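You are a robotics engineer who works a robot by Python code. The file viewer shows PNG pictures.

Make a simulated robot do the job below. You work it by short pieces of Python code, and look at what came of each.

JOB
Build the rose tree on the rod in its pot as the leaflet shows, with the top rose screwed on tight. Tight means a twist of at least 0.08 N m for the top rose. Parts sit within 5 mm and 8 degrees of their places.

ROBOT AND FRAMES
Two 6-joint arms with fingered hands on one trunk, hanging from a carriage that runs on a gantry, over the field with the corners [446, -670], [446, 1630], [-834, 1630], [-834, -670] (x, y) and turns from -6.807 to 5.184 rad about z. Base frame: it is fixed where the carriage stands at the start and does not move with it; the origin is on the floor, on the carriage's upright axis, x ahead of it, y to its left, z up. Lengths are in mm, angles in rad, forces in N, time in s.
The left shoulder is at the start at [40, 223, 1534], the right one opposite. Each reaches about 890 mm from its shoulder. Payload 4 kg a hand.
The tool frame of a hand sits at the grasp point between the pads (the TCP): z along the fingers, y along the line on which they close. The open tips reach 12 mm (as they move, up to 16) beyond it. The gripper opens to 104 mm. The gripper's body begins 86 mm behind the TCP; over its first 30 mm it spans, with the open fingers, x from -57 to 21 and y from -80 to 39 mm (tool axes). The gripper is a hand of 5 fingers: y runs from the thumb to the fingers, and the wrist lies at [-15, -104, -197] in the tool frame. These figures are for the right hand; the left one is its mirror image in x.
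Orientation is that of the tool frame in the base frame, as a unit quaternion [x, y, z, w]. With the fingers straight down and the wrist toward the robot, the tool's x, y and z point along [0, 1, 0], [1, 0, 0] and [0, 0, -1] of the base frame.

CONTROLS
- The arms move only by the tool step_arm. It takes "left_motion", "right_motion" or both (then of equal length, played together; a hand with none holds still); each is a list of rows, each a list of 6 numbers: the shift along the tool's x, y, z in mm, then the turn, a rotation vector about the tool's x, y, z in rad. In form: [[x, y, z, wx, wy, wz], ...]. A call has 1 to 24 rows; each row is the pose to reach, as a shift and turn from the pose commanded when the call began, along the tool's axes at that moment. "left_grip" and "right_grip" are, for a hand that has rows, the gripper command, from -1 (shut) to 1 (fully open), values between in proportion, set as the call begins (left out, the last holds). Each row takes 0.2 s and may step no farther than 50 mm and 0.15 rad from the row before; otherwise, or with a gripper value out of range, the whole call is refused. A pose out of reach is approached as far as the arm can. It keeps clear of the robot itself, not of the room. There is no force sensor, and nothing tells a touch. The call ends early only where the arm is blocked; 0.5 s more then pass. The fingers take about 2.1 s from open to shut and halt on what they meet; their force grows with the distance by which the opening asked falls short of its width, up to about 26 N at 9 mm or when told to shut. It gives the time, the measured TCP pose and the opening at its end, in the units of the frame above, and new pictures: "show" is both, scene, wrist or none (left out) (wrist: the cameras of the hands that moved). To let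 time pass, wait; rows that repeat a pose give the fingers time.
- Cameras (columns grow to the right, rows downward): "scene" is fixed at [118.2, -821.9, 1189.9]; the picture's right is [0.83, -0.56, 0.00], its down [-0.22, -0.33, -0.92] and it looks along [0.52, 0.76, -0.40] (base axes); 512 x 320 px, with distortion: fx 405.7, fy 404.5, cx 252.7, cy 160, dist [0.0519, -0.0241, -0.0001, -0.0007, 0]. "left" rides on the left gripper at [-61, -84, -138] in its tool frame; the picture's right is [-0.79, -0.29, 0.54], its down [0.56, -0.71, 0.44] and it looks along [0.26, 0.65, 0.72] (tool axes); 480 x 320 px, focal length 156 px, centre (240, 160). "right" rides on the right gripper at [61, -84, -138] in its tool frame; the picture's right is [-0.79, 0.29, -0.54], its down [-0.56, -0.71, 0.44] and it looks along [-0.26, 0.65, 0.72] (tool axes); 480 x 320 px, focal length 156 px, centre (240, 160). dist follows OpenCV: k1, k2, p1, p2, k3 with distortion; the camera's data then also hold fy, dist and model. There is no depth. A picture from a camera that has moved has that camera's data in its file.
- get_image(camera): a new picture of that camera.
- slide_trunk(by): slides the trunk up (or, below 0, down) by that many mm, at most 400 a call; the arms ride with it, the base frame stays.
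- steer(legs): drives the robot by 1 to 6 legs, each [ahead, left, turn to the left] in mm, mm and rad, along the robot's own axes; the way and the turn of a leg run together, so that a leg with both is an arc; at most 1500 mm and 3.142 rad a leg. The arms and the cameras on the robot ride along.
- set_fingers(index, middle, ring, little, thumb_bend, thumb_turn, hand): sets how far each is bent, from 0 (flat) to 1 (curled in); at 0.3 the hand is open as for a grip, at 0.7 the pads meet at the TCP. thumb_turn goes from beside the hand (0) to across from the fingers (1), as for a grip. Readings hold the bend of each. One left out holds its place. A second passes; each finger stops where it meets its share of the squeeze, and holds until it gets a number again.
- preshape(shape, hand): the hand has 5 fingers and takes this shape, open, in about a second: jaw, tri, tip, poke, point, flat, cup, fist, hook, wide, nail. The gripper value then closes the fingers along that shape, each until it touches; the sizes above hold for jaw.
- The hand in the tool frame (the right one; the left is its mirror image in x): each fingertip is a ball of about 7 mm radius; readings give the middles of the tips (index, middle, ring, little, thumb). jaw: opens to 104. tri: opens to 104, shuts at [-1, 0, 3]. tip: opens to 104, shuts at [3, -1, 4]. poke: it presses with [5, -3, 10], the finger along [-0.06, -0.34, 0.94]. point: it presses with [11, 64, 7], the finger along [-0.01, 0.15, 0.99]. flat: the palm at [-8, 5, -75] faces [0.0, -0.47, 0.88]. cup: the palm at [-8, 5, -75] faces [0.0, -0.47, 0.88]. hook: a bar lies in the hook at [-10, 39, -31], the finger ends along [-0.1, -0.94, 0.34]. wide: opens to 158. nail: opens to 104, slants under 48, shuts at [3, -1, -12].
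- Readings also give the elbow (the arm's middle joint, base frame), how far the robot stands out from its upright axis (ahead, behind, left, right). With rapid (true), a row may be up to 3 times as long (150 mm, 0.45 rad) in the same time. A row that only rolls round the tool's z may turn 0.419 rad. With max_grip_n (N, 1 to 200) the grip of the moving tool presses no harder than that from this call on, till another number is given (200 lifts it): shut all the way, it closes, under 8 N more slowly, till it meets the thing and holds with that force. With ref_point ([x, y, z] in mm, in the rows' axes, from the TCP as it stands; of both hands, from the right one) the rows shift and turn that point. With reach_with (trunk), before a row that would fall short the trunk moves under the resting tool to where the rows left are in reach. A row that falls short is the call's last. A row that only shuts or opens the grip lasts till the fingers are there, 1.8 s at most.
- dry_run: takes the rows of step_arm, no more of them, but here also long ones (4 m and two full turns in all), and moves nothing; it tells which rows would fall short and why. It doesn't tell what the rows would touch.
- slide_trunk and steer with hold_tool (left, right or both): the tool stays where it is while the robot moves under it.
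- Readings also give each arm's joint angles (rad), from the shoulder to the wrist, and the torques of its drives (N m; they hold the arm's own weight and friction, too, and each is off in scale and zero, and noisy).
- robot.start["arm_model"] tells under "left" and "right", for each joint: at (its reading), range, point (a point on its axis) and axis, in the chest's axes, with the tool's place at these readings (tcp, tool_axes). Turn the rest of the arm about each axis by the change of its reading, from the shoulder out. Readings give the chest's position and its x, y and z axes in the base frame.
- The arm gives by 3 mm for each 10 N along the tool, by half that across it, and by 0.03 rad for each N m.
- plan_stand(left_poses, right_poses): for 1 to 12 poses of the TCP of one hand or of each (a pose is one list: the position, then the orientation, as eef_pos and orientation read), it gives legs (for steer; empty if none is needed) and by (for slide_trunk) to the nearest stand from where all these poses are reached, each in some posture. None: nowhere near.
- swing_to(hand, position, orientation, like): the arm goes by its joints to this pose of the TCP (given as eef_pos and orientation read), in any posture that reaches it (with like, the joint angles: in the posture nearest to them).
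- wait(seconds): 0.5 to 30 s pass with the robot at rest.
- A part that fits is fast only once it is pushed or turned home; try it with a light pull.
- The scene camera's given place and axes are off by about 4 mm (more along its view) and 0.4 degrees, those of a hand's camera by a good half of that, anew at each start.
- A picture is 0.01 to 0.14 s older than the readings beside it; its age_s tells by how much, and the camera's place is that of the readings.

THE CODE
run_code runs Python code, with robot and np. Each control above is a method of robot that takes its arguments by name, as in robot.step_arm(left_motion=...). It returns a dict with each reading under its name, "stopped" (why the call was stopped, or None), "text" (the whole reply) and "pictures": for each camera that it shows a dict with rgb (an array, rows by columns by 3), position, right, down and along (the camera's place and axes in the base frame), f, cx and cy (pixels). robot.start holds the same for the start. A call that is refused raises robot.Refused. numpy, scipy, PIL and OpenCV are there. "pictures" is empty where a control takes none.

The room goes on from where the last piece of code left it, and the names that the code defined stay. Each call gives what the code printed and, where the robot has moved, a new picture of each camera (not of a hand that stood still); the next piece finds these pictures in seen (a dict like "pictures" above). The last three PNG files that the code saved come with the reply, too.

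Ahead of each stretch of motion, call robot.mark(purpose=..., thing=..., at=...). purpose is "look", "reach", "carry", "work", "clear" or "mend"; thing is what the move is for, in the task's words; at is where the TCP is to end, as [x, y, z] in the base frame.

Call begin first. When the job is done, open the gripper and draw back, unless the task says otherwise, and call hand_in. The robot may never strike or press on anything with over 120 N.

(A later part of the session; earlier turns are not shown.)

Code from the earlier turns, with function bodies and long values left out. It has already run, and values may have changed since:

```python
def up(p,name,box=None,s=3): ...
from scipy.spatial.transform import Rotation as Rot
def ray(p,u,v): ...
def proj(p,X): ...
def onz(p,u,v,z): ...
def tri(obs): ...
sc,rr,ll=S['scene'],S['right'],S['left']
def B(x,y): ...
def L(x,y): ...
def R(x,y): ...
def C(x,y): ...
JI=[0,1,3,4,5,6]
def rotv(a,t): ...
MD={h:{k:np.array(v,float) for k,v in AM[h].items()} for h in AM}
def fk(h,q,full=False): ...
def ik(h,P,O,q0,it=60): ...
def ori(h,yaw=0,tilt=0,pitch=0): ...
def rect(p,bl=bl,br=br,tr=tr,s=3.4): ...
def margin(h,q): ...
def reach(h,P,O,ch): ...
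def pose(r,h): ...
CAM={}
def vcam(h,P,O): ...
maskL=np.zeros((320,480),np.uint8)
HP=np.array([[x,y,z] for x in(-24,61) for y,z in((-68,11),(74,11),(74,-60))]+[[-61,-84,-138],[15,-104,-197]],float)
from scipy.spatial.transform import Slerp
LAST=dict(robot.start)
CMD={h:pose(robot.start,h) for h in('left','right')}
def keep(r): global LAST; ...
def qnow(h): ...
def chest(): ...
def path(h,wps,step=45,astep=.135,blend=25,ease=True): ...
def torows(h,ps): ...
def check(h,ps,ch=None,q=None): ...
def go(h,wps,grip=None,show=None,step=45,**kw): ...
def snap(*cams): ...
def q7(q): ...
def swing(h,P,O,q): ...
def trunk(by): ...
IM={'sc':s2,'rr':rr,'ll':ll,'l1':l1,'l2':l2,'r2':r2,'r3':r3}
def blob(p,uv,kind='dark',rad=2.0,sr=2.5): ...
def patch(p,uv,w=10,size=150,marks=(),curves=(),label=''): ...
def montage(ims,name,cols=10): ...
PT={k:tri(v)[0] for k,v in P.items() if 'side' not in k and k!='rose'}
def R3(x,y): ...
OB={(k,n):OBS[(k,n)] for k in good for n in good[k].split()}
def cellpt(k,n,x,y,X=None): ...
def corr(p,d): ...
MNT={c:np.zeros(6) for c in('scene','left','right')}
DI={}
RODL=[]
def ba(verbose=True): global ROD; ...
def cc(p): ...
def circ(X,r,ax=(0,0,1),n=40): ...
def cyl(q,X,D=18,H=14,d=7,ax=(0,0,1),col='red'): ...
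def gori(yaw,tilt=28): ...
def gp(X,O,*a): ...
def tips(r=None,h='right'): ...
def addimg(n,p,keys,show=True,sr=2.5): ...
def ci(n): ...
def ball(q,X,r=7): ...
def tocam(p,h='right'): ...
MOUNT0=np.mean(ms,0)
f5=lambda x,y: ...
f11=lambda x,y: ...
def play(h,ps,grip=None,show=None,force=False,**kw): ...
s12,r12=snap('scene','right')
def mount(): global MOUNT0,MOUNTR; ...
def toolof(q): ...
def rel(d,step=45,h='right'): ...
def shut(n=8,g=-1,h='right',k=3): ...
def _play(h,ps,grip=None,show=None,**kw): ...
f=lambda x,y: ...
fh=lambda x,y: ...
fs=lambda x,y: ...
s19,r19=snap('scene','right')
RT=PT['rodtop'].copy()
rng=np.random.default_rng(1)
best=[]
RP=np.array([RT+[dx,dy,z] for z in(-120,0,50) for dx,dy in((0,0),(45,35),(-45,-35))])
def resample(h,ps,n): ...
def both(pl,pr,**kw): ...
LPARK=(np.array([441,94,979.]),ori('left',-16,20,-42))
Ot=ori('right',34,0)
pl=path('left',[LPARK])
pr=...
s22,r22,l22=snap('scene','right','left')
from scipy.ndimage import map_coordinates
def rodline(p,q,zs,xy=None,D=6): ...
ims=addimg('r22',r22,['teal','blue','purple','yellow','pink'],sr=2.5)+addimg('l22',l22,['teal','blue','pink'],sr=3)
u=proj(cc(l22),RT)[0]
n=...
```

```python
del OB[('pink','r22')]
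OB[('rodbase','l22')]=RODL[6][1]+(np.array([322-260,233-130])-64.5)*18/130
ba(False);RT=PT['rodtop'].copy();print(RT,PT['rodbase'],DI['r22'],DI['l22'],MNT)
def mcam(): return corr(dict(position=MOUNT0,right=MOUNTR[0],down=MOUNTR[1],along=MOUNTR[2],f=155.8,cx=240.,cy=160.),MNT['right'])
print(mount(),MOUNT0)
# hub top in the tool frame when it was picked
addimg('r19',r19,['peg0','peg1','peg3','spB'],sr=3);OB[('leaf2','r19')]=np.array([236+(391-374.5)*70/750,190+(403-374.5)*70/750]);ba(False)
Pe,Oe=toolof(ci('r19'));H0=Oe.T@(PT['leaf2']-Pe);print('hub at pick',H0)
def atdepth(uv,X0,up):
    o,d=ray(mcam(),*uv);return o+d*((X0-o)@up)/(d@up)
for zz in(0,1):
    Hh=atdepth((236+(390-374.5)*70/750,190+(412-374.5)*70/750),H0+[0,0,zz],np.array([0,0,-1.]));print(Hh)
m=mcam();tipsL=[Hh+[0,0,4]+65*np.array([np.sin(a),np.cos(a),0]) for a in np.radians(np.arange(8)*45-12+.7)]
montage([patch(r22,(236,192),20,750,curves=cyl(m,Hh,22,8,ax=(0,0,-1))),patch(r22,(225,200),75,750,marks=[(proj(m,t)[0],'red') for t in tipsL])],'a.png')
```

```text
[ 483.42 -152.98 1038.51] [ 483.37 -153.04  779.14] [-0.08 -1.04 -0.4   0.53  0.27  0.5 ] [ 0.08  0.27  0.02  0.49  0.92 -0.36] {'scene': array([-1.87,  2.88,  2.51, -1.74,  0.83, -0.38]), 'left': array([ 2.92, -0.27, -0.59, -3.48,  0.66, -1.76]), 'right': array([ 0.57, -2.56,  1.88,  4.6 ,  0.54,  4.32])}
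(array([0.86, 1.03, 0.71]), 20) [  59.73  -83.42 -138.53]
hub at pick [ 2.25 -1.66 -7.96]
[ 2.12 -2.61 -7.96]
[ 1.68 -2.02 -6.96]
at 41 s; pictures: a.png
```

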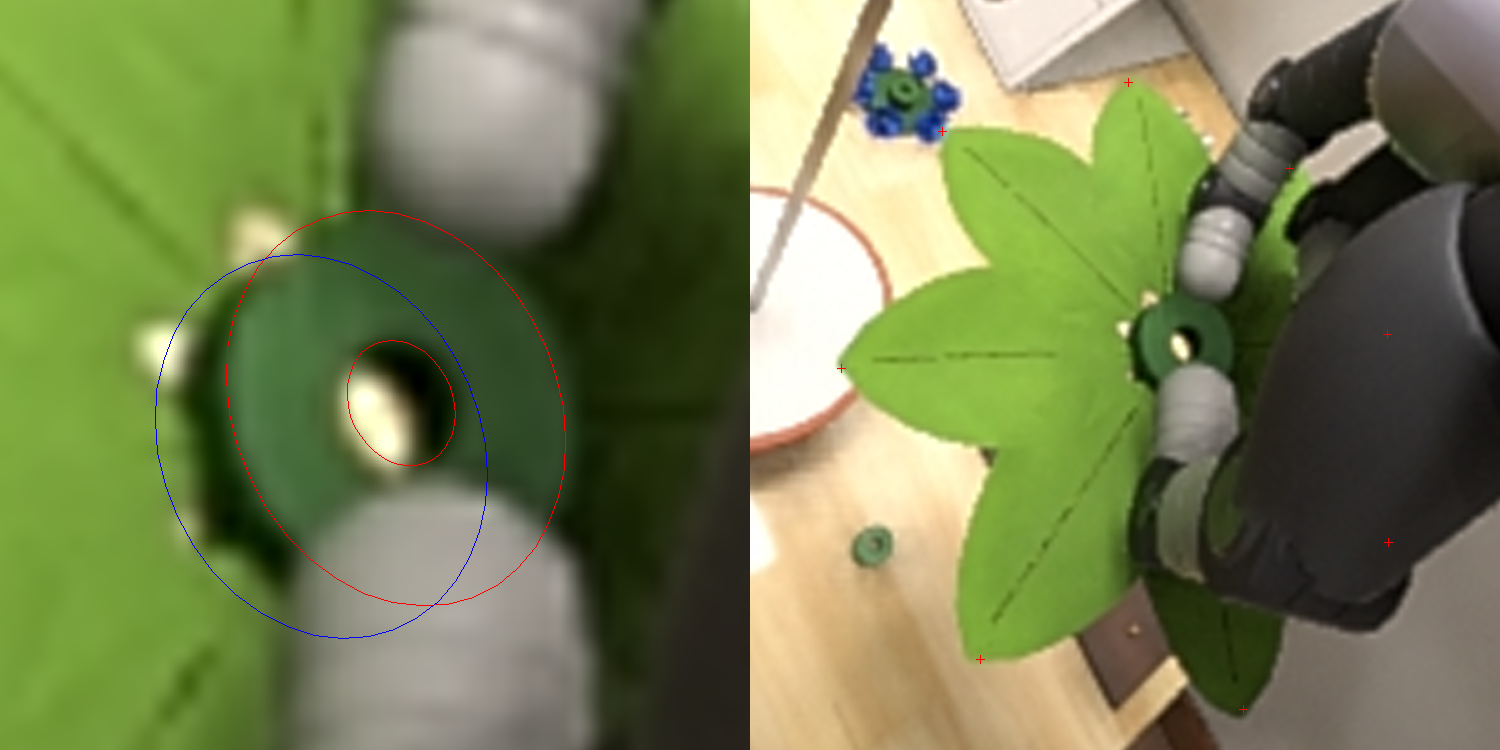

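```python
HB=np.array([2.1,-2.6,-1.]);Pe,Oe=toolof(ci('r22'));off=Pe-CMD['right'][0];print(off)
tg=RT+[0,0,5]-Ot@HB-[off[0],off[1],2.0]
ps=path('right',[(np.array([497,-238,1053.]),Ot,20),(tg+[2,-10,11],Ot,32),(tg+[0,0,8],Ot,12),(tg,Ot,8)]);print(len(ps),check('right',ps))
r=play('right',ps)
s23,r23,l23=snap('scene','right','left')
def side(p,w=25,size=500,X=None):
    q=cc(p) if p['cam']!='left' else corr(p,MNT['left']+DI.get('l22',0))
    X=RT if X is None else X
    return patch(p,proj(q,X+[0,0,3])[0],w,size,curves=[(proj(q,np.array([X+[0,0,2],X+[0,0,40]])),'red')])
montage([side(s23,20,750),side(l23,30,750)],'a.png');up(r23,'b.png',(140,110,330,300),s=5)
```

```text
[ 0.15 -0.88 -0.08]
6 (0.26, 0.13, array([ 0.22, -0.25,  2.03,  0.11, -1.71, -0.56]))
right t 42.6 at [ 495.6 -166.6 1055.2] err [  9.   -14.21  14.69] [-2.  1. -4.] w 12.3
time: 42.6
left_eef_pos: [466.5, 130.1, 975.0]
left_orientation: [0.696, 0.623, 0.059, 0.351]
left_gripper_width: 103.8
left_shape: jaw
left_bend: [0.3, 0.3, 0.3, 0.3, 0.3, 0.98]
left_fingertips: [[-10.8, 58.4, 2.9], [10.0, 59.6, 3.9], [31.5, 58.6, 0.4], [55.6, 55.2, -18.3], [-0.1, -59.3, 2.3]]
left_joint angles: [-0.3, -0.195, 0.0, 2.054, 0.59, -0.607, -0.421]
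left_joint torques: [1.82, -2.18, -1.76, 5.12, -0.1, 0.94, 0.23]
left_elbow: [-29.5, 157.6, 1078.5]
right_eef_pos: [495.6, -166.6, 1055.2]
right_orientation: [0.471, 0.882, -0.001, 0.0]
right_gripper_width: 12.3
right_shape: nail
right_bend: [0.73, 1.0, 1.0, 1.0, 0.5, 1.0]
right_fingertips: [[7.4, 12.1, -11.4], [-9.9, -1.8, -56.7], [-27.2, -5.1, -64.1], [-43.5, -8.0, -69.2], [0.3, -17.3, -14.1]]
right_joint angles: [0.258, -0.197, 0.0, 2.039, 0.154, -1.751, -0.52]
right_joint torques: [11.8, -2.05, 0.11, 5.6, -0.15, 0.41, 0.06]
right_elbow: [155.2, -152.7, 1089.3]
right hand out of reach, approached as far as the arm can: row 4 (row 4: the arm would meet the robot's body; short by 6.0 mm and 0.0 rad)
right joints allow a turn about the tool's z of: [0.0, -0.698]
trunk travel left (down, up): [-582.0, 218.0]
robot x, y, heading: [0.9, -1.4, -0.002]
stands out: [549.0, 94.0, 288.0, 289.0]
chest position: [-0.8, -0.2, 1409.2]
chest axes: [[1.0, -0.0001, 0.0001], [0.0001, 1.0, -0.0003], [-0.0001, 0.0003, 1.0]]
Traceback (most recent call last):
  File "code39", line 4, in <module>
    r=play('right',ps)
  File "code24", line 5, in play
    return _play(h,ps,grip,show,**kw)
  File "code27", line 10, in _play
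    print(r['text']);raise RuntimeError('short')
                     ^^^^^^^^^^^^^^^^^^^^^^^^^^^
RuntimeError: short
at 43 s; pictures: scene, right
```

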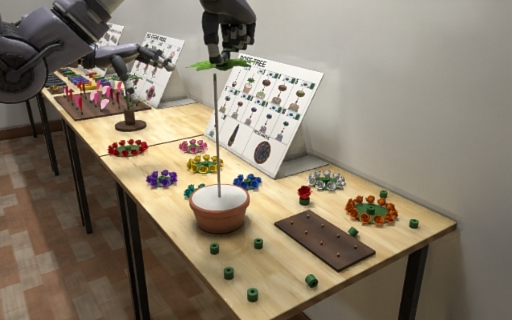

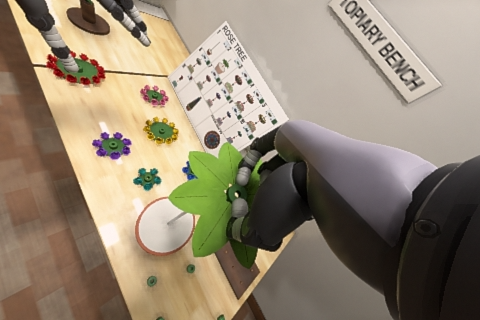

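```python
def margin(h,q):
    rg=MD[h]['range'][JI];m=np.minimum(q-rg[:,0],rg[:,1]-q)
    return min(m[0],(q[1]+.19)*2,m[2]-.2,m[3],m[4],m[5],-q[4]-.1)
CMD['right']=(pose(LAST,'right')[0],Ot)
for yaw in(40,45,50,55):
    O=ori('right',yaw,0);tg=RT+[0,0,3]-O@HB
    ps=path('right',[(tg+[0,0,8],O,12),(tg,O,8),(tg-[0,0,35],O,20)]);print(yaw,check('right',ps),robot.dry_run(right_motion=torows('right',ps))['text'][:150])
```

```text
40 (-0.05, 0.05, array([ 0.19, -0.2 ,  1.96,  0.21, -1.64, -0.64])) right hand would fall short: row 1, 2, 3, 4 (row 1: the arm would meet the robot's body; short by 11.0 mm and 0.052 rad; another posture of the arm re
45 (0.01, 0.08, array([ 0.2 , -0.17,  1.95,  0.28, -1.68, -0.69])) every row is in reach
right fingertips at the last pose, as now bent (base frame): [[485.0, -139.0, 1014.0], [488.0, -161.0, 1060.0], [497.0, -175.0, 
50 (0.04, 0.09, array([ 0.22, -0.14,  1.94,  0.35, -1.71, -0.74])) every row is in reach
right fingertips at the last pose, as now bent (base frame): [[484.0, -139.0, 1014.0], [488.0, -160.0, 1060.0], [499.0, -174.0, 
55 (0.05, 0.1, array([ 0.24, -0.12,  1.92,  0.41, -1.74, -0.8 ])) every row is in reach
right fingertips at the last pose, as now bent (base frame): [[483.0, -138.0, 1014.0], [489.0, -159.0, 1060.0], [501.0, -172.0,
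at 43 s; pictures: scene
```

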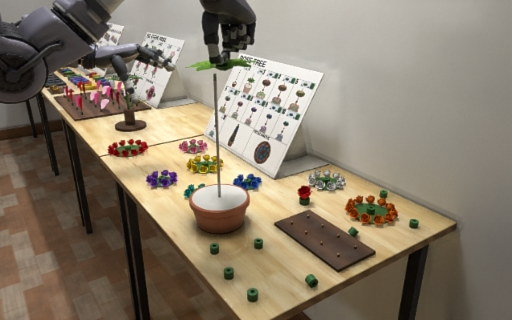

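```python
Ot=ori('right',50,0);tg=RT+[0,0,5]-Ot@HB-[0,0,1.0]
ps=path('right',[(tg+[0,0,7],Ot,12),(tg,Ot,8)])
r=play('right',ps)
s23,r23,l23=snap('scene','right','left')
def side(p,w=25,size=500,X=None):
    q=cc(p) if p['cam']!='left' else corr(p,MNT['left']+DI.get('l22',0))
    X=RT if X is None else X
    return patch(p,proj(q,X+[0,0,3])[0],w,size,curves=[(proj(q,np.array([X+[0,0,1],X+[0,0,40]])),'red')])
montage([side(s23,20,750),side(l23,30,750)],'a.png');up(r23,'b.png',(80,40,330,300),s=4)
Pp,Oo=pose(r,'right');print(Pp+Oo@HB-RT);Pe,Oe=toolof(cc(r23));print(Pe+Oe@HB-RT)
```

```text
right t 43.4 at [ 482.9 -151.  1041.2] err [-3.8   1.34 -0.31] [-2.  5.  2.] w 12.4
[-3.79  1.34  3.71]
[-3.36  0.07  2.34]
at 43 s; pictures: scene, right, a.png, b.png
```

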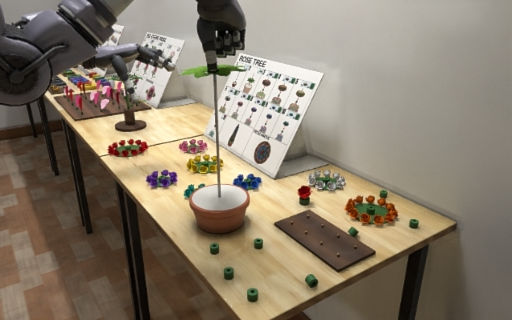

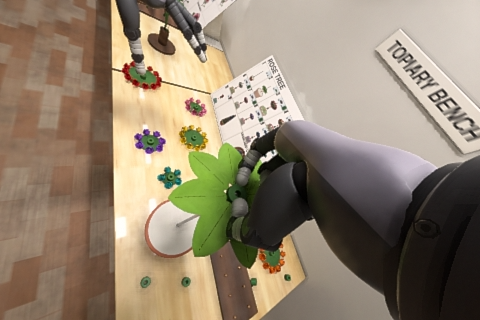

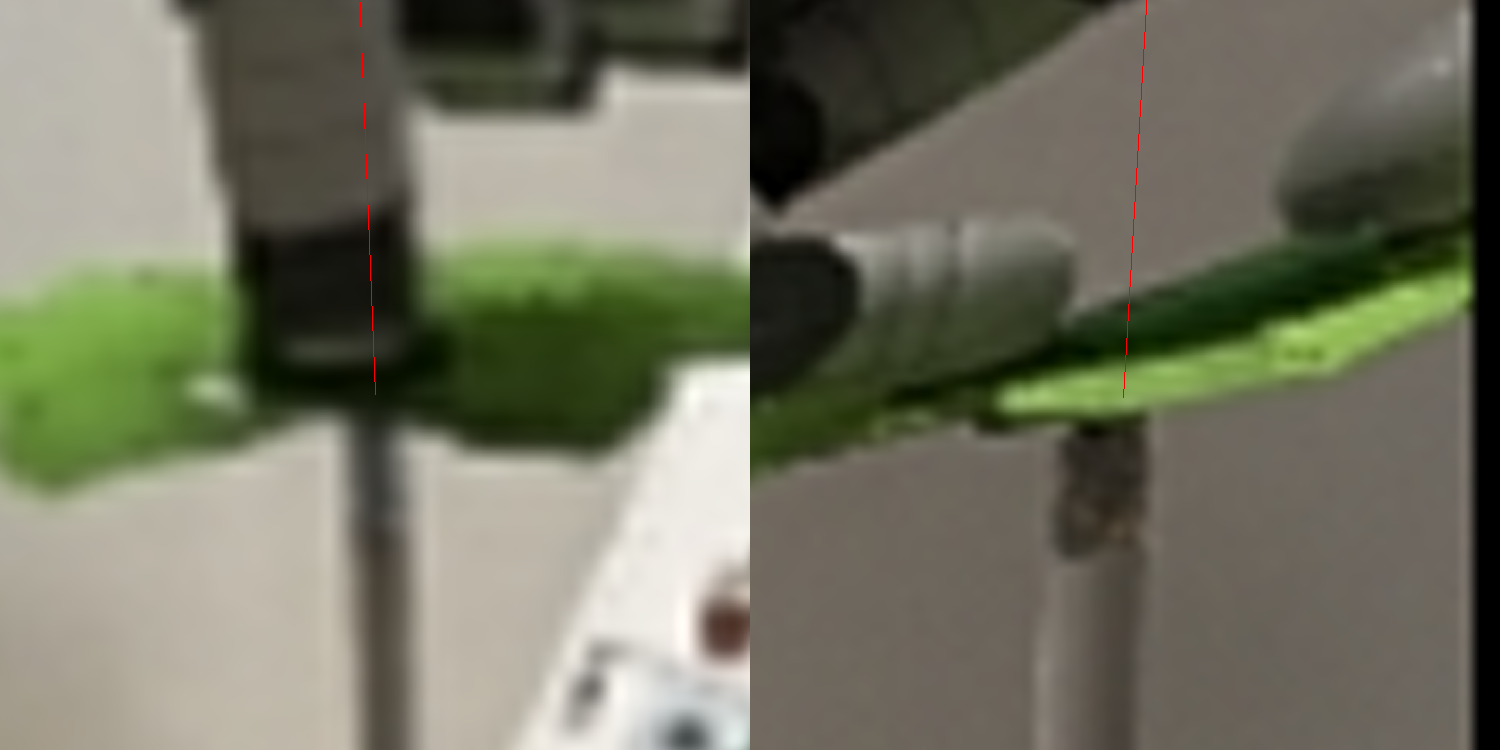

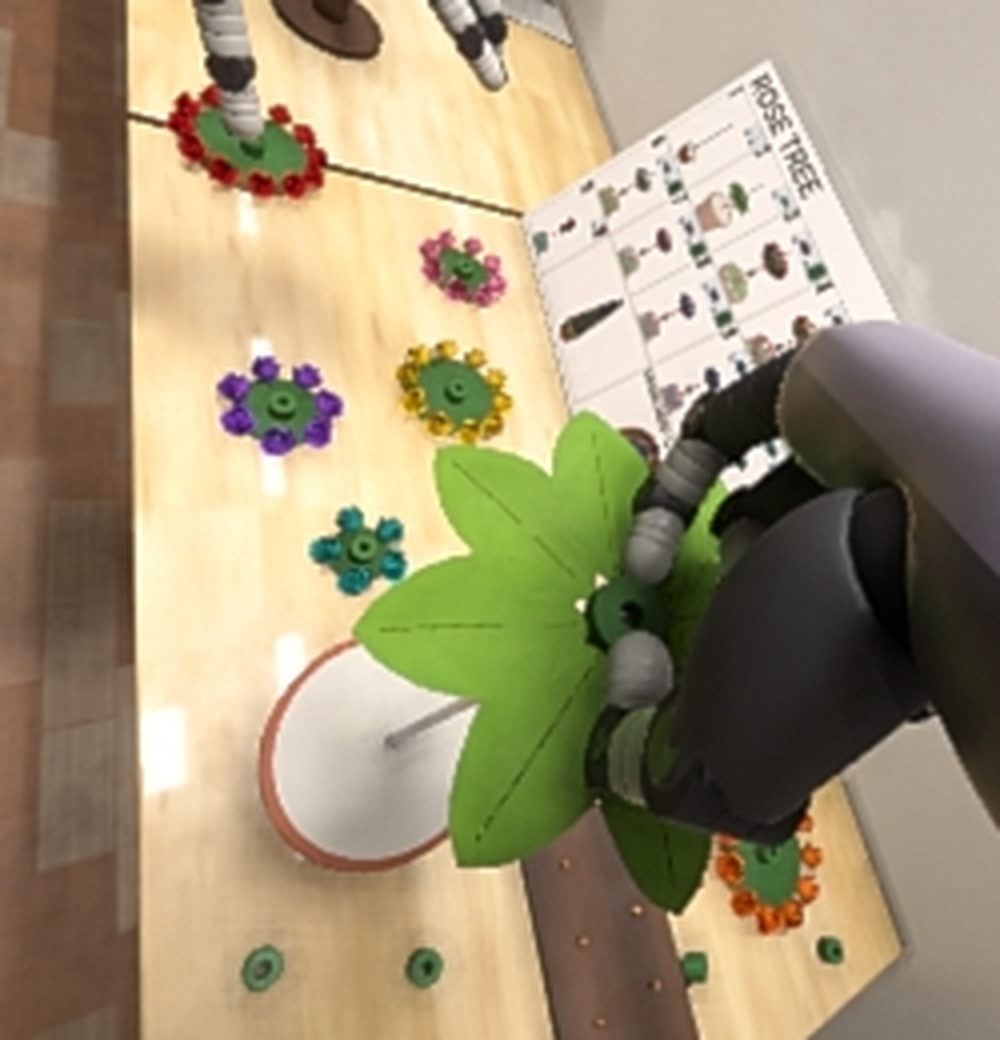

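```python
r=play('right',rel([3.6,0.5,0.5]))
s24,r24,l24=snap('scene','right','left')
def reg(p):
    "side camera, re-registered on the rod's line"
    q=cc(p);l=rodline(p,q,[985,995,1005,1015]);c=np.median([x[2] for x in l]);a,b=proj(q,np.array([RT,RT+[0,0,5]]));t=(b-a)/np.linalg.norm(b-a);n=np.array([-t[1],t[0]])
    q['cx']=q['cx']+c*n[0];q['cy']=q['cy']+c*n[1];return q
def side(p,w=25,size=500,cur=None):
    q=reg(p);cv=[(proj(q,np.array([RT+[0,0,1],RT+[0,0,40]])),'red'),(proj(q,np.array([RT+[0,0,-40],RT+[0,0,-20]])),'red')]
    if cur: cv+=cur(q)
    return patch(p,proj(q,RT+[0,0,3])[0],w,size,curves=cv)
Pp,Oo=pose(r,'right');print(Pp+Oo@HB-RT);Pe,Oe=toolof(cc(r24));print(Pe+Oe@HB-RT)
cur=lambda q:cyl(q,RT+[0,0,9],22,7,col='cyan')
montage([side(s24,20,750,cur),side(l24,30,750,cur)],'a.png');patch(r24,(236,192),15,600,curves=cyl(mcam(),Hh,22,7,ax=(0,0,-1))).save('b.png')
```

```text
right t 43.9 at [ 485.9 -151.3 1039.6] err [-4.4   0.54 -2.41] [-2.  5.  2.] w 12.3
[-0.79  1.04  2.11]
[-0.7   1.04  2.66]
at 44 s; pictures: scene, right, a.png, b.png
```

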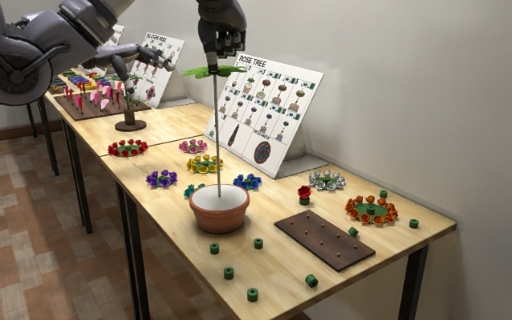

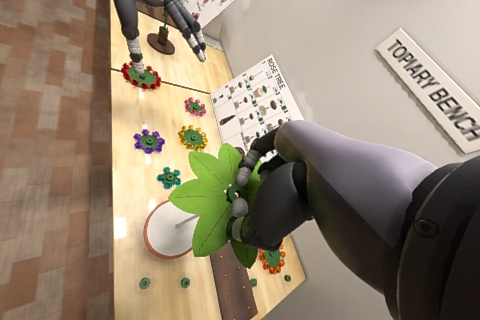

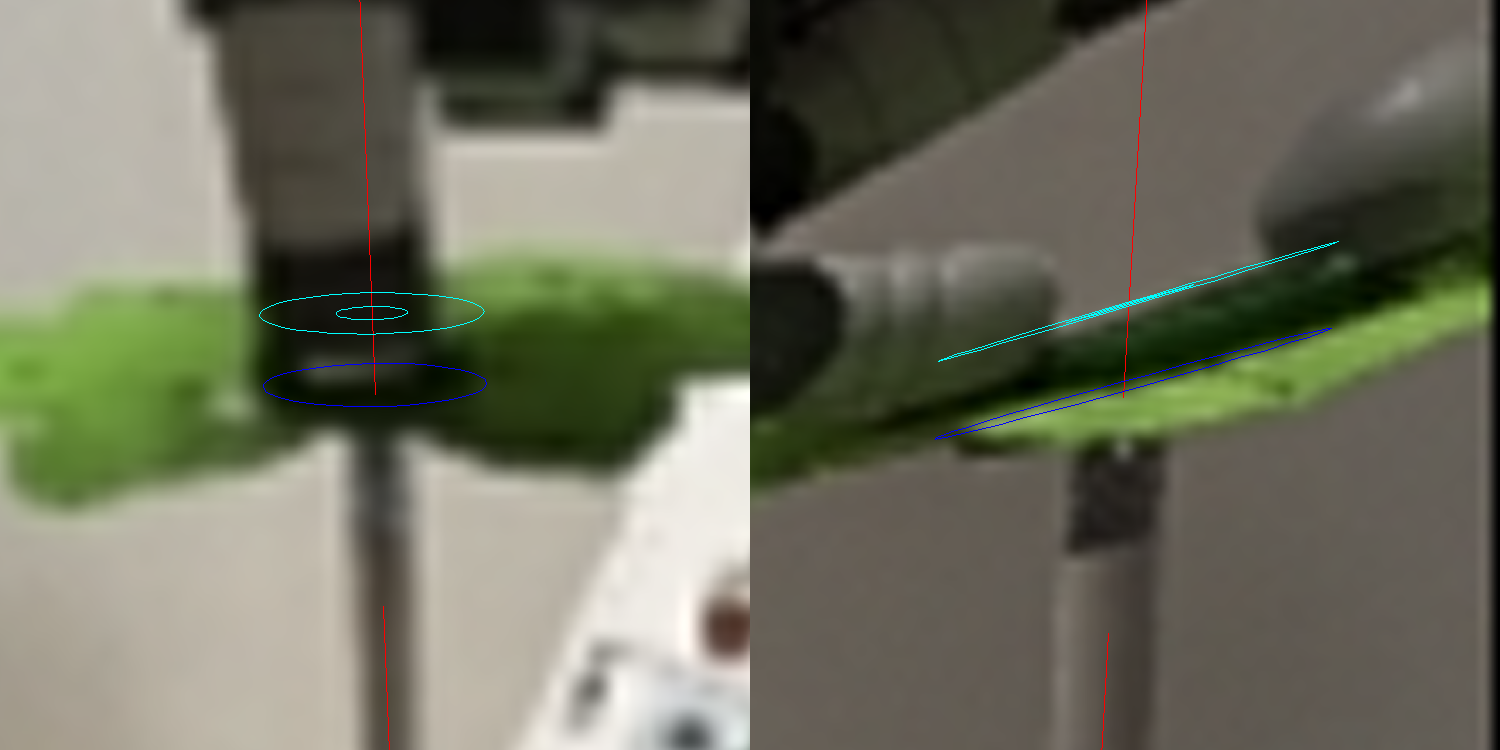

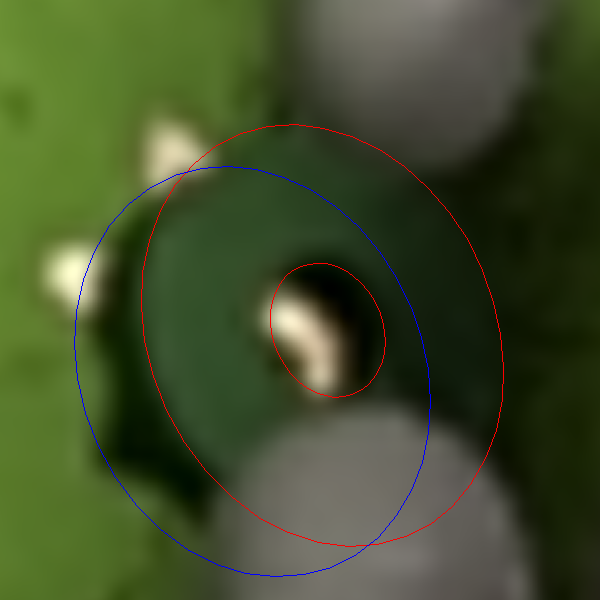

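```python
p0,O=CMD['right']
r=play('right',[(p0+[1.2,-.2,0],O),(p0+[1.2,-.2,-3],O),(p0+[1.2,-.2,-8],O)]);print(r['right_joint torques'])
s25,r25,l25=snap('scene','right','left')
cur=lambda q:cyl(q,RT+[0,0,0],22,7,col='cyan')
montage([side(s25,20,500,cur),side(l25,30,500,cur),patch(r25,(236,192),15,500,curves=cyl(mcam(),Hh,22,7,ax=(0,0,-1)))],'a.png')
```

```text
right t 45.0 at [ 487.4 -153.3 1030.6] err [-4.1  -1.26 -3.41] [-2.  5.  0.] w 12.2
[11.25, -2.11, 0.32, 5.97, -0.25, 0.55, -0.04]
at 45 s; pictures: scene, right, a.png
```

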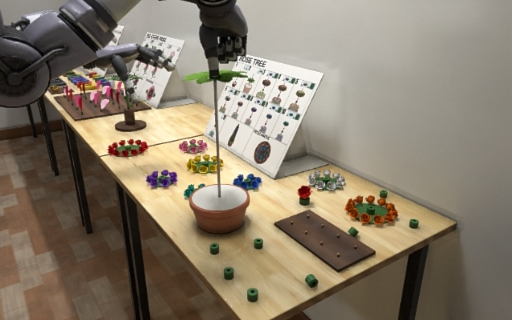

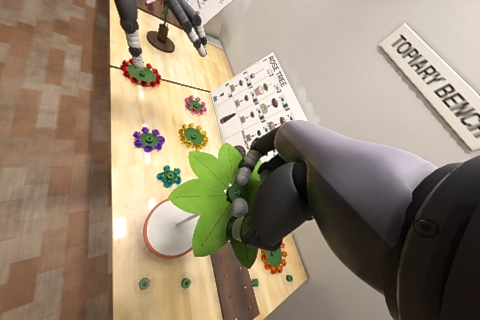

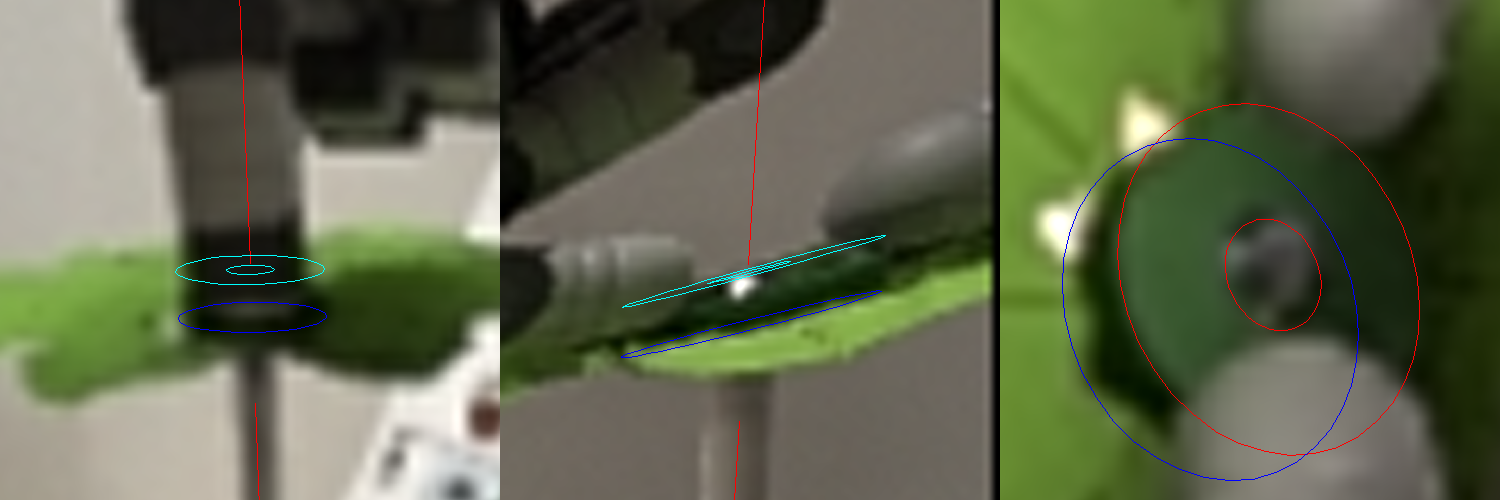

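```python
r=play('right',rel([0,0,-21],11))
robot.mark(purpose='clear',thing='leaves',at=[487,-153,1010])
r=keep(robot.preshape(shape='tip',hand='right'))
s26,r26,l26=snap('scene','right','left')
up(s26,'a.png',(150,30,300,250),s=4.5);up(l26,'b.png',(360,20,480,310),s=3.4)
for p in(s26,l26): print([round(x[2],2) for x in rodline(p,cc(p),[850,900,950,1000])])
```

```text
right t 45.8 at [ 485.8 -151.4 1011.2] err [-5.7   0.64 -1.81] [-5.  4.  2.] w 12.2
[np.float64(2.0), np.float64(-0.1), np.float64(-0.2), np.float64(0.45)]
[np.float64(-0.7), np.float64(-0.6), np.float64(-0.7), np.float64(-1.0)]
at 47 s; pictures: scene, right, a.png, b.png
```

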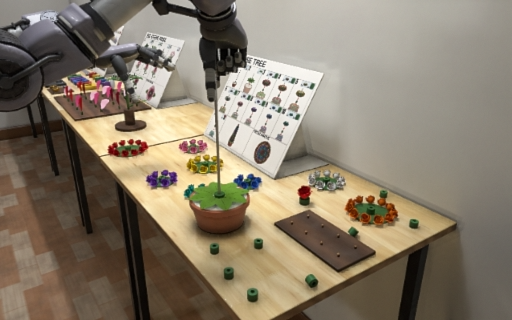

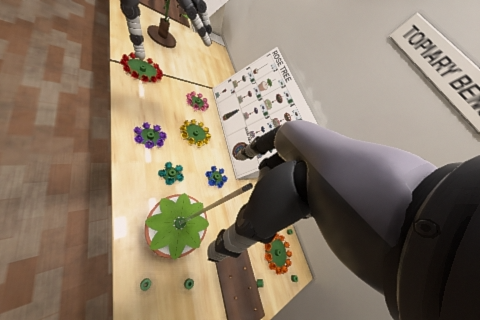

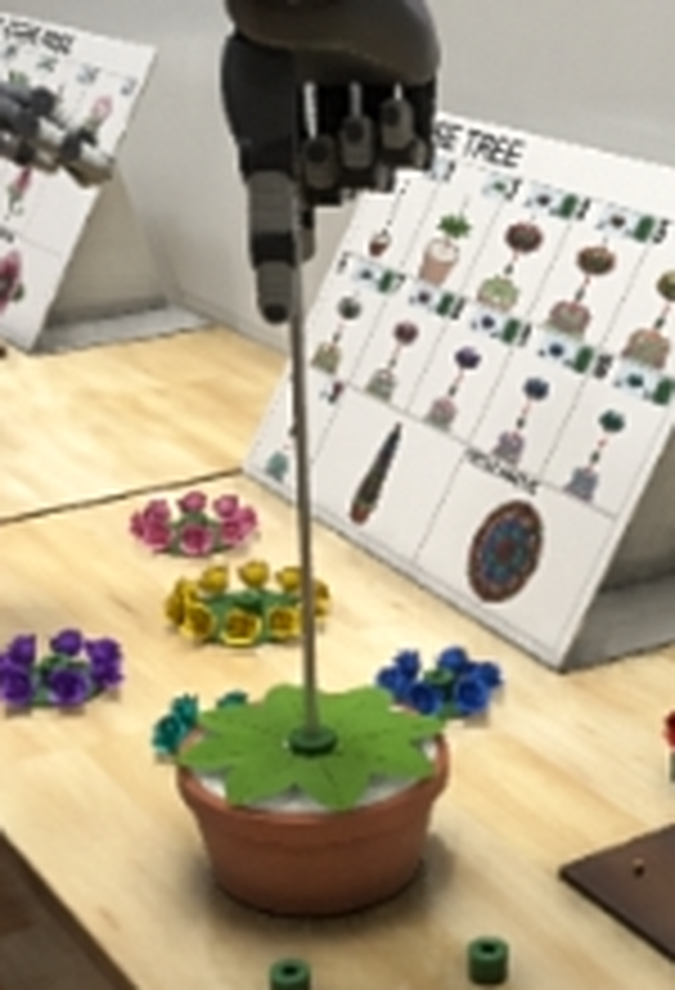

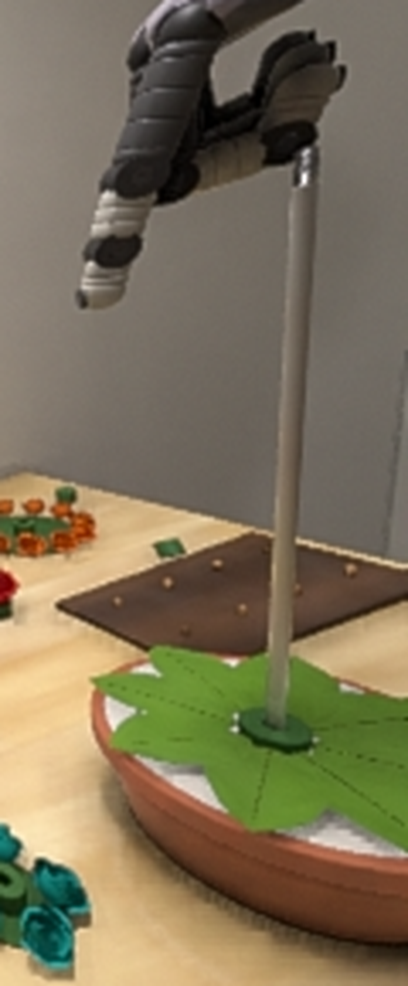

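```python
PC=np.array([3.6,-2,3.8]);PD=np.array([6.3,28,1.8]);BIAS=np.zeros(3)
def sync(h='right'):
    CMD[h]=(pose(LAST,h)[0],CMD[h][1])
for yaw in(25,35,45,55,65):
    print(yaw,[round(float(reach('right',gp(np.r_[RT[:2],z],gori(yaw))[0],gori(yaw),chest())[0]),2) for z in(1065,1000,900,795)])
PT['spD2']=np.array([406,-385,732.5]);PT['spC2']=np.array([403,-311,732.5])
for k in('spA','spB','spC2','spD2'):
    print(k,PT[k],[round(float(reach('right',gp(PT[k]-[0,0,5],gori(yaw))[0],gori(yaw),chest())[0]),2) for yaw in(0,15,30,45)])
```

```text
25 [0.23, 0.36, 0.39, 0.4]
35 [0.26, 0.42, 0.47, 0.46]
45 [0.2, 0.34, 0.5, 0.48]
55 [0.13, 0.26, 0.47, 0.49]
65 [0.04, 0.17, 0.38, 0.47]
spA [ 419.34 -243.22  733.35] [0.46, 0.63, 0.82, 0.67]
spB [ 497.74 -276.67  733.38] [0.46, 0.59, -1.0, -1.0]
spC2 [ 403.  -311.   732.5] [0.46, 0.64, 0.79, 0.54]
spD2 [ 406.  -385.   732.5] [0.48, 0.69, 0.39, -1.0]
at 47 s; pictures: none, as the robot has not moved
```

```python
def pinchpos(p):
    Pe,Oe=toolof(cc(p));return Pe+Oe@PC
def look_at_pick(X,dz,D=17,H=14,name='a.png',sr=5):
    "X: expected top centre; pinch is meant to be dz below it. Returns the shift that centres the pinch."
    p=snap('right');q=cc(p);uv=proj(q,X)[0];b=blob(p,uv,'dark',3.2,sr)
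    Xm=onz(q,*b,X[2]);c=pinchpos(p);d=Xm-[0,0,dz]-c;O=CMD['right'][1];dd=O@PD;dd/=np.linalg.norm(dd)
    print('top',Xm,'pinch',c,'shift',d,'along',round(d@dd,2),'left',round(d@np.cross([0,0,1],dd),2))
    patch(p,(233,193),32,640,curves=cyl(q,Xm,D,H)+[(ball(q,t),'cyan') for t in tips()]).save(name);return d,p
sync();O=gori(25);X=PT['spA'].copy();p0=CMD['right'][0]
robot.mark(purpose='reach',thing='spacer 1',at=X.tolist())
ps=path('right',[(p0+[42,-40,0],ori('right',45,4),30),gp([470,-255,900],gori(38,20)),gp(X+[0,-4,45],O),gp(X+[0,0,16],O,28),gp(X-[0,0,4],O,12)]);print(len(ps))
r=play('right',ps,grip=-0.4,max_grip_n=20)
d,p=look_at_pick(X,5.5)
```

```text
11
right t 49.4 at [ 420.5 -247.6  730.5] err [-1.9   0.02 -0.48] [2. 5. 3.] w 30.6
top [ 420.54 -242.11  733.35] pinch [ 417.99 -242.99  730.49] shift [ 2.55  0.88 -2.64] along 2.69 left -0.28
at 49 s; pictures: scene, right, a.png
```

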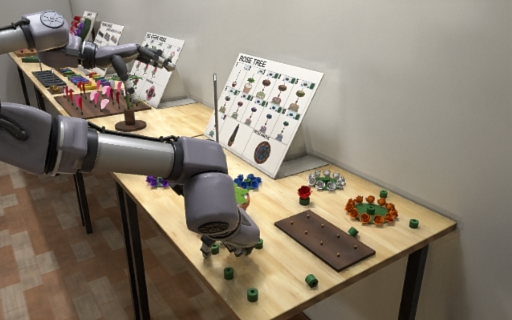

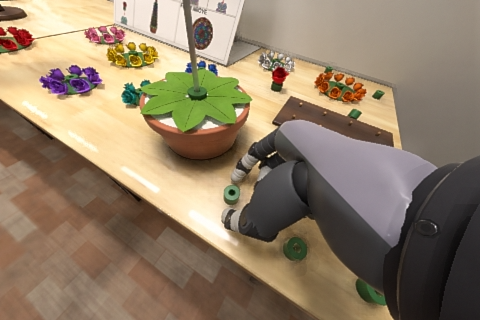

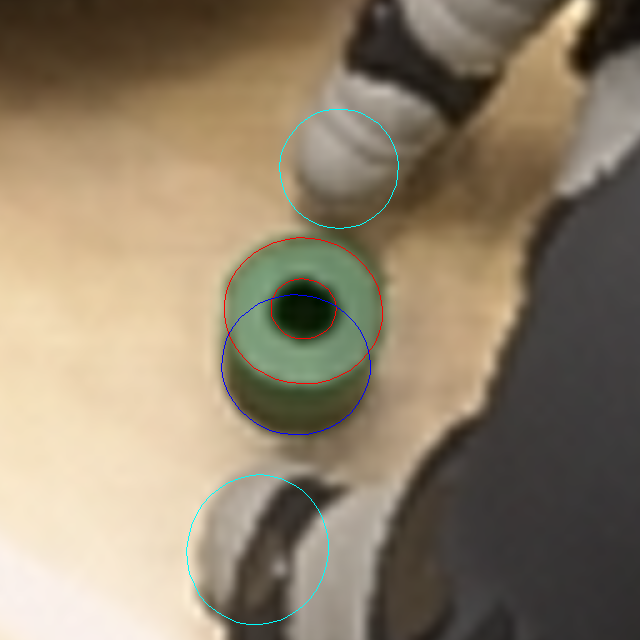

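```python
r=play('right',rel([2.3,0.8,-2.3]))
pa=snap('right')
shut(8,k=4);pb=snap('right')
UP=gori(0).T@[0,0,1]
def top_in_tool(p,X):
    Pe,Oe=toolof(cc(p));b=blob(p,proj(cc(p),X)[0],'dark',3.2,5);return Oe.T@(onz(cc(p),*b,X[2])-Pe)
T0=top_in_tool(pa,X);T1=top_in_tool(pb,X);print(T0,T1,(T1-PC)@UP)
OT=gori(35)
def to_rod(Hb,gap=9,via=(),O=None,step=45):
    "Hb: bottom of the hole in the tool frame"
    O=OT if O is None else O;tg=RT+[0,0,gap]-O@Hb
    return path('right',list(via)+[(tg+[4,-35,14],O,step),(tg+[0,0,10],O,20),(tg,O,10)])
robot.mark(purpose='carry',thing='spacer 1',at=[483,-153,795])
sync();p0,O=CMD['right'];Hb=T1-14*UP
ps=to_rod(Hb,via=[(p0+[0,-3,18],O,18),(np.array([455,-250,900.]),gori(30)),(np.array([485,-225,1040.]),OT)]);print(len(ps))
r=play('right',ps)
s,pr_,pl_=snap('scene','right','left')
def hover_view(Tt,s,pr_,pl_,H=14,D=17,w=22):
    Pe,Oe=toolof(cc(pr_));top=Pe+Oe@Tt;print('by own camera: bottom - tip',top-[0,0,H]-RT)
    Pp,Oo=pose(LAST,'right');print('by reading',Pp+Oo@Tt-[0,0,H]-RT)
    cur=lambda q:cyl(q,np.r_[RT[:2],top[2]],D,H,col='cyan')
    q=cc(pr_);print('rod offsets px',[(x[0],round(float(x[2]),2),round(float(x[3]))) for x in rodline(pr_,q,[800,830,860,890,920,950])])
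    montage([side(s,w*.7,500,cur),side(pl_,w*1.3,500,cur),patch(pr_,(233,193),w,500,curves=cyl(mcam(),Tt,D,H,ax=UP))],'a.png')
hover_view(T1,s,pr_,pl_)
```

```text
right t 50.1 at [ 424.2 -247.9  730.8] err [-0.5  -1.08  2.12] [-1. 10. -0.] w 30.6
right t 52.5 at [ 423.5 -249.1  731.7] err [-1.2  -2.28  3.02] [ 0. 18. -0.] w 4.2
[5.8 3.8 3.8] [  2.6 -21.2   5.2] mid [ 4.2 -8.7  4.5] dist 25.2
[ 6.81 -3.33  1.94] [ 6.24 -7.42  2.17] 2.911581086907432
12
right t 55.3 at [ 495.6 -152.5 1057. ] err [ 2.9   3.77 -3.22] [-1.  6. -4.] w 0.8
by own camera: bottom - tip [2.77 1.3  6.71]
by reading [2.92 3.8  5.83]
rod offsets px [(800, 0.25, 21), (830, -2.05, 24), (860, 0.3, 8), (890, 0.3, 5), (920, -0.0, 12), (950, -2.5, 10)]
at 55 s; pictures: scene, right, a.png
```

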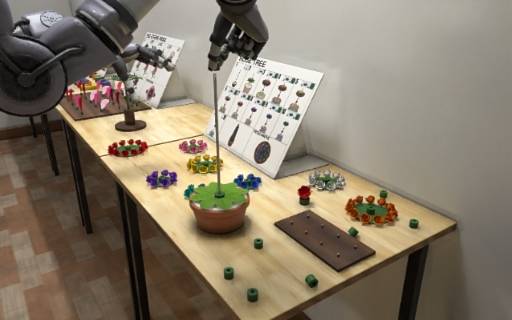

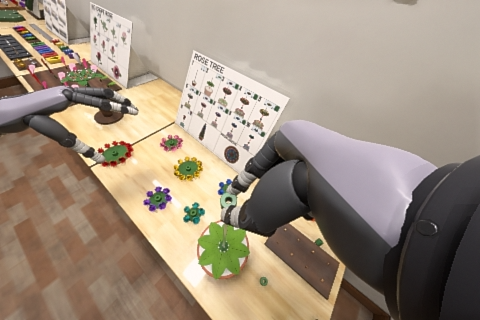

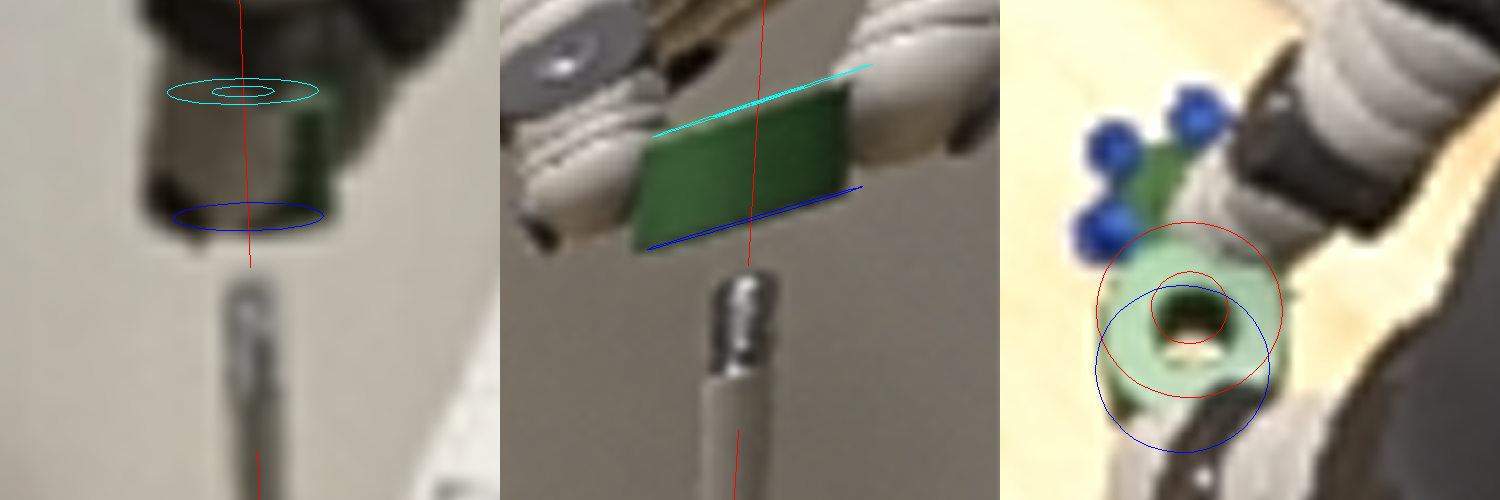

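```python
def insert(dx,dy,gap,deep=10):
    p0,O=CMD['right'];zs=[1,gap*.6,gap+2,gap+2+deep*.45,gap+deep]
    r=play('right',[(p0+[dx,dy,-z],O) for z in zs]);print(r['right_joint torques']);return r
print(LAST['right_joint torques'])
insert(-1.4,.3,5,12)
s,pr_,pl_=snap('scene','right','left');hover_view(T1,s,pr_,pl_)
```

```text
[11.83, 0.69, -0.07, 6.3, -0.06, 0.6, -0.07]
right t 56.7 at [ 493.8 -153.1 1038.6] err [ 2.5   2.87 -4.62] [-1.  6. -4.] w 1.0
[11.88, 0.89, -0.02, 6.3, -0.1, 0.59, -0.04]
by own camera: bottom - tip [  0.42   1.81 -12.1 ]
by reading [  1.12   3.2  -12.57]
rod offsets px [(800, -2.1, 14), (830, -2.25, 24), (860, -0.0, 8), (890, -0.1, 9), (920, -0.2, 7), (950, -1.7, 13)]
at 57 s; pictures: scene, right, a.png
```

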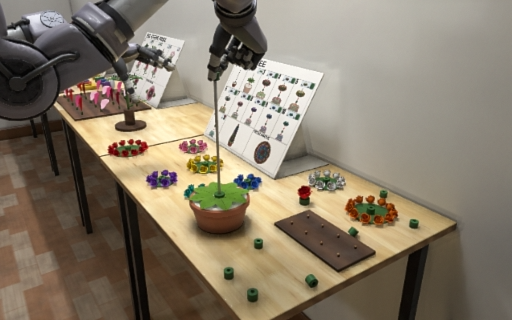

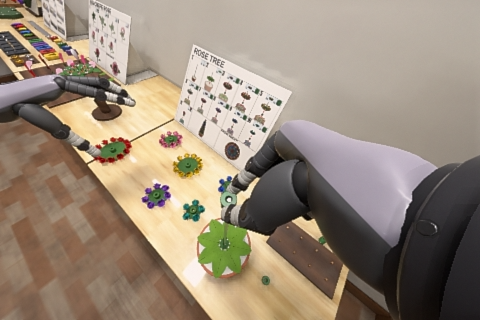

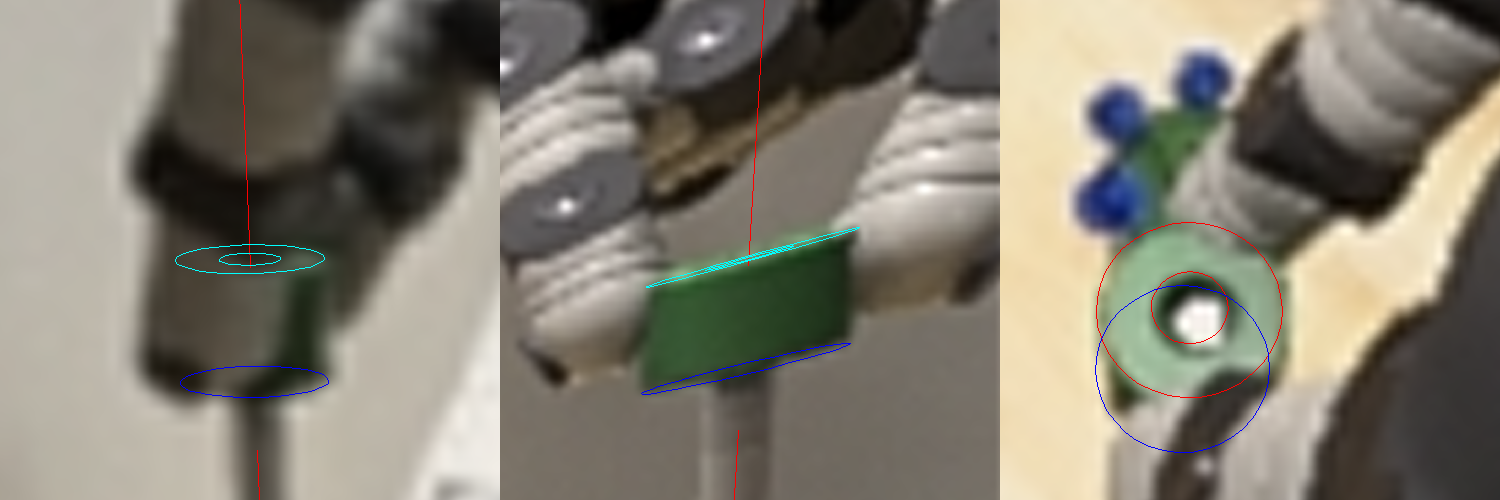

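```python
def rodcheck(tag=''):
    s,l=snap('scene','left');print(tag,'scene',[round(float(x[2]),2) for x in rodline(s,cc(s),[900,950,1000,1015])],'left',[round(float(x[2]),2) for x in rodline(l,cc(l),[900,950,1000,1015])]);return s,l
P0=pose(LAST,'right')[0]
r=play('right',path('right',[(CMD['right'][0]+[0,0,-20],OT,20),(CMD['right'][0]+[0,0,-200],OT,36)]));print(pose(r,'right')[0]-P0,r['right_joint torques'],r['right_fingertips'])
s,l=rodcheck();pr_=snap('right')
montage([patch(s,(218,175),30,500),patch(l,(445,205),35,500),patch(pr_,(233,193),30,500,curves=cyl(mcam(),T1,17,14,ax=UP))],'a.png')
```

```text
right t 58.4 at [ 489.5 -155.6  838.5] err [-1.8   0.37 -4.72] [ 4.  5. -3.] w 4.1
[  -4.3   -2.5 -200.1] [9.83, 0.04, -0.03, 6.33, -0.04, -0.04, 0.0] [[5.8, 6.5, 4.9], [-10.1, -2.9, -57.6], [-26.9, -4.6, -65.2], [-42.2, -7.2, -70.1], [1.7, -18.4, 3.2]]
 scene [-2.5, -1.6, -0.5, -2.4] left [-2.45, -1.0, -1.0, -0.9]
at 58 s; pictures: scene, right, a.png
```

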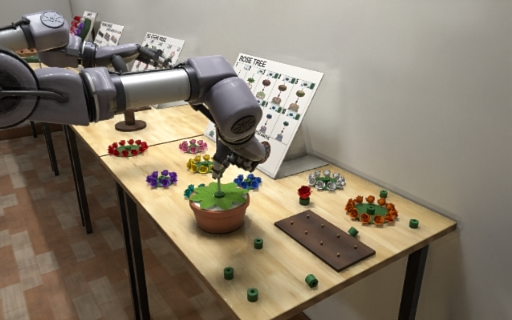

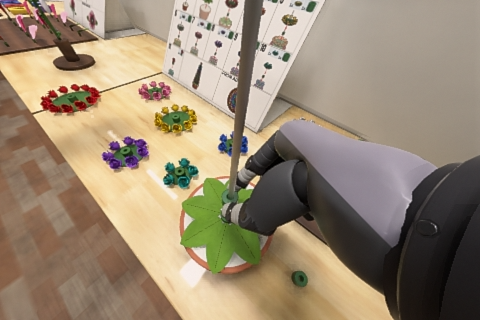

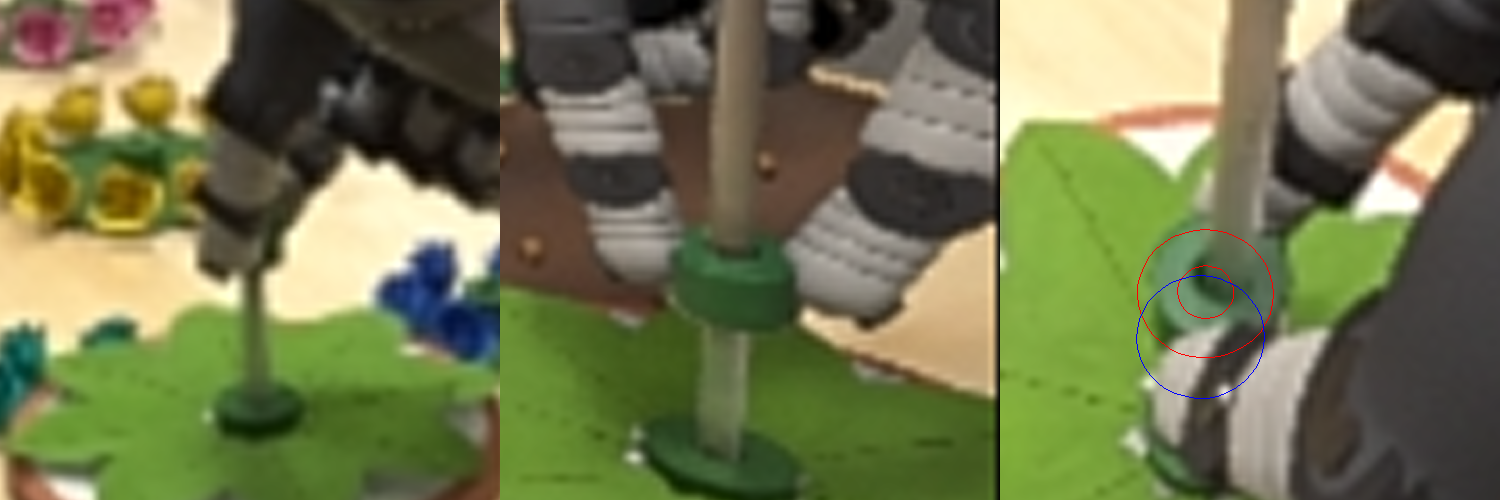

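```python
r=play('right',rel([3.8,2.2,-35],18))
robot.mark(purpose='clear',thing='spacer 1',at=[530,-215,850])
r=play('right',[CMD['right']],grip=-0.35,max_grip_n=20)
s,l=rodcheck();pr_=snap('right')
montage([patch(s,(218,185),30,500),patch(l,(445,215),35,500),patch(pr_,(233,193),30,500)],'a.png')
PT['red']=tri([(cc(sc),*C(268,200)[1:]),(cc(r23),80+252/4-.5,40+145/4-.5)])[0];print(PT['red'])
up(r22,'b.png',(20,10,180,170),s=6)
```

```text
right t 59.3 at [ 492.5 -152.4  804.4] err [-2.6   1.37 -3.82] [ 0. 10. -1.] w 4.4
right t 61.0 at [ 496.  -148.8  804.4] err [ 0.9   4.97 -3.82] [ 2.  9. -2.] w 36.5
 scene [0.1, 0.3, -0.25, 1.2] left [-0.9, -0.9, -1.3, -1.3]
[454.3 362.4 726.8]
at 61 s; pictures: scene, right, a.png, b.png
```

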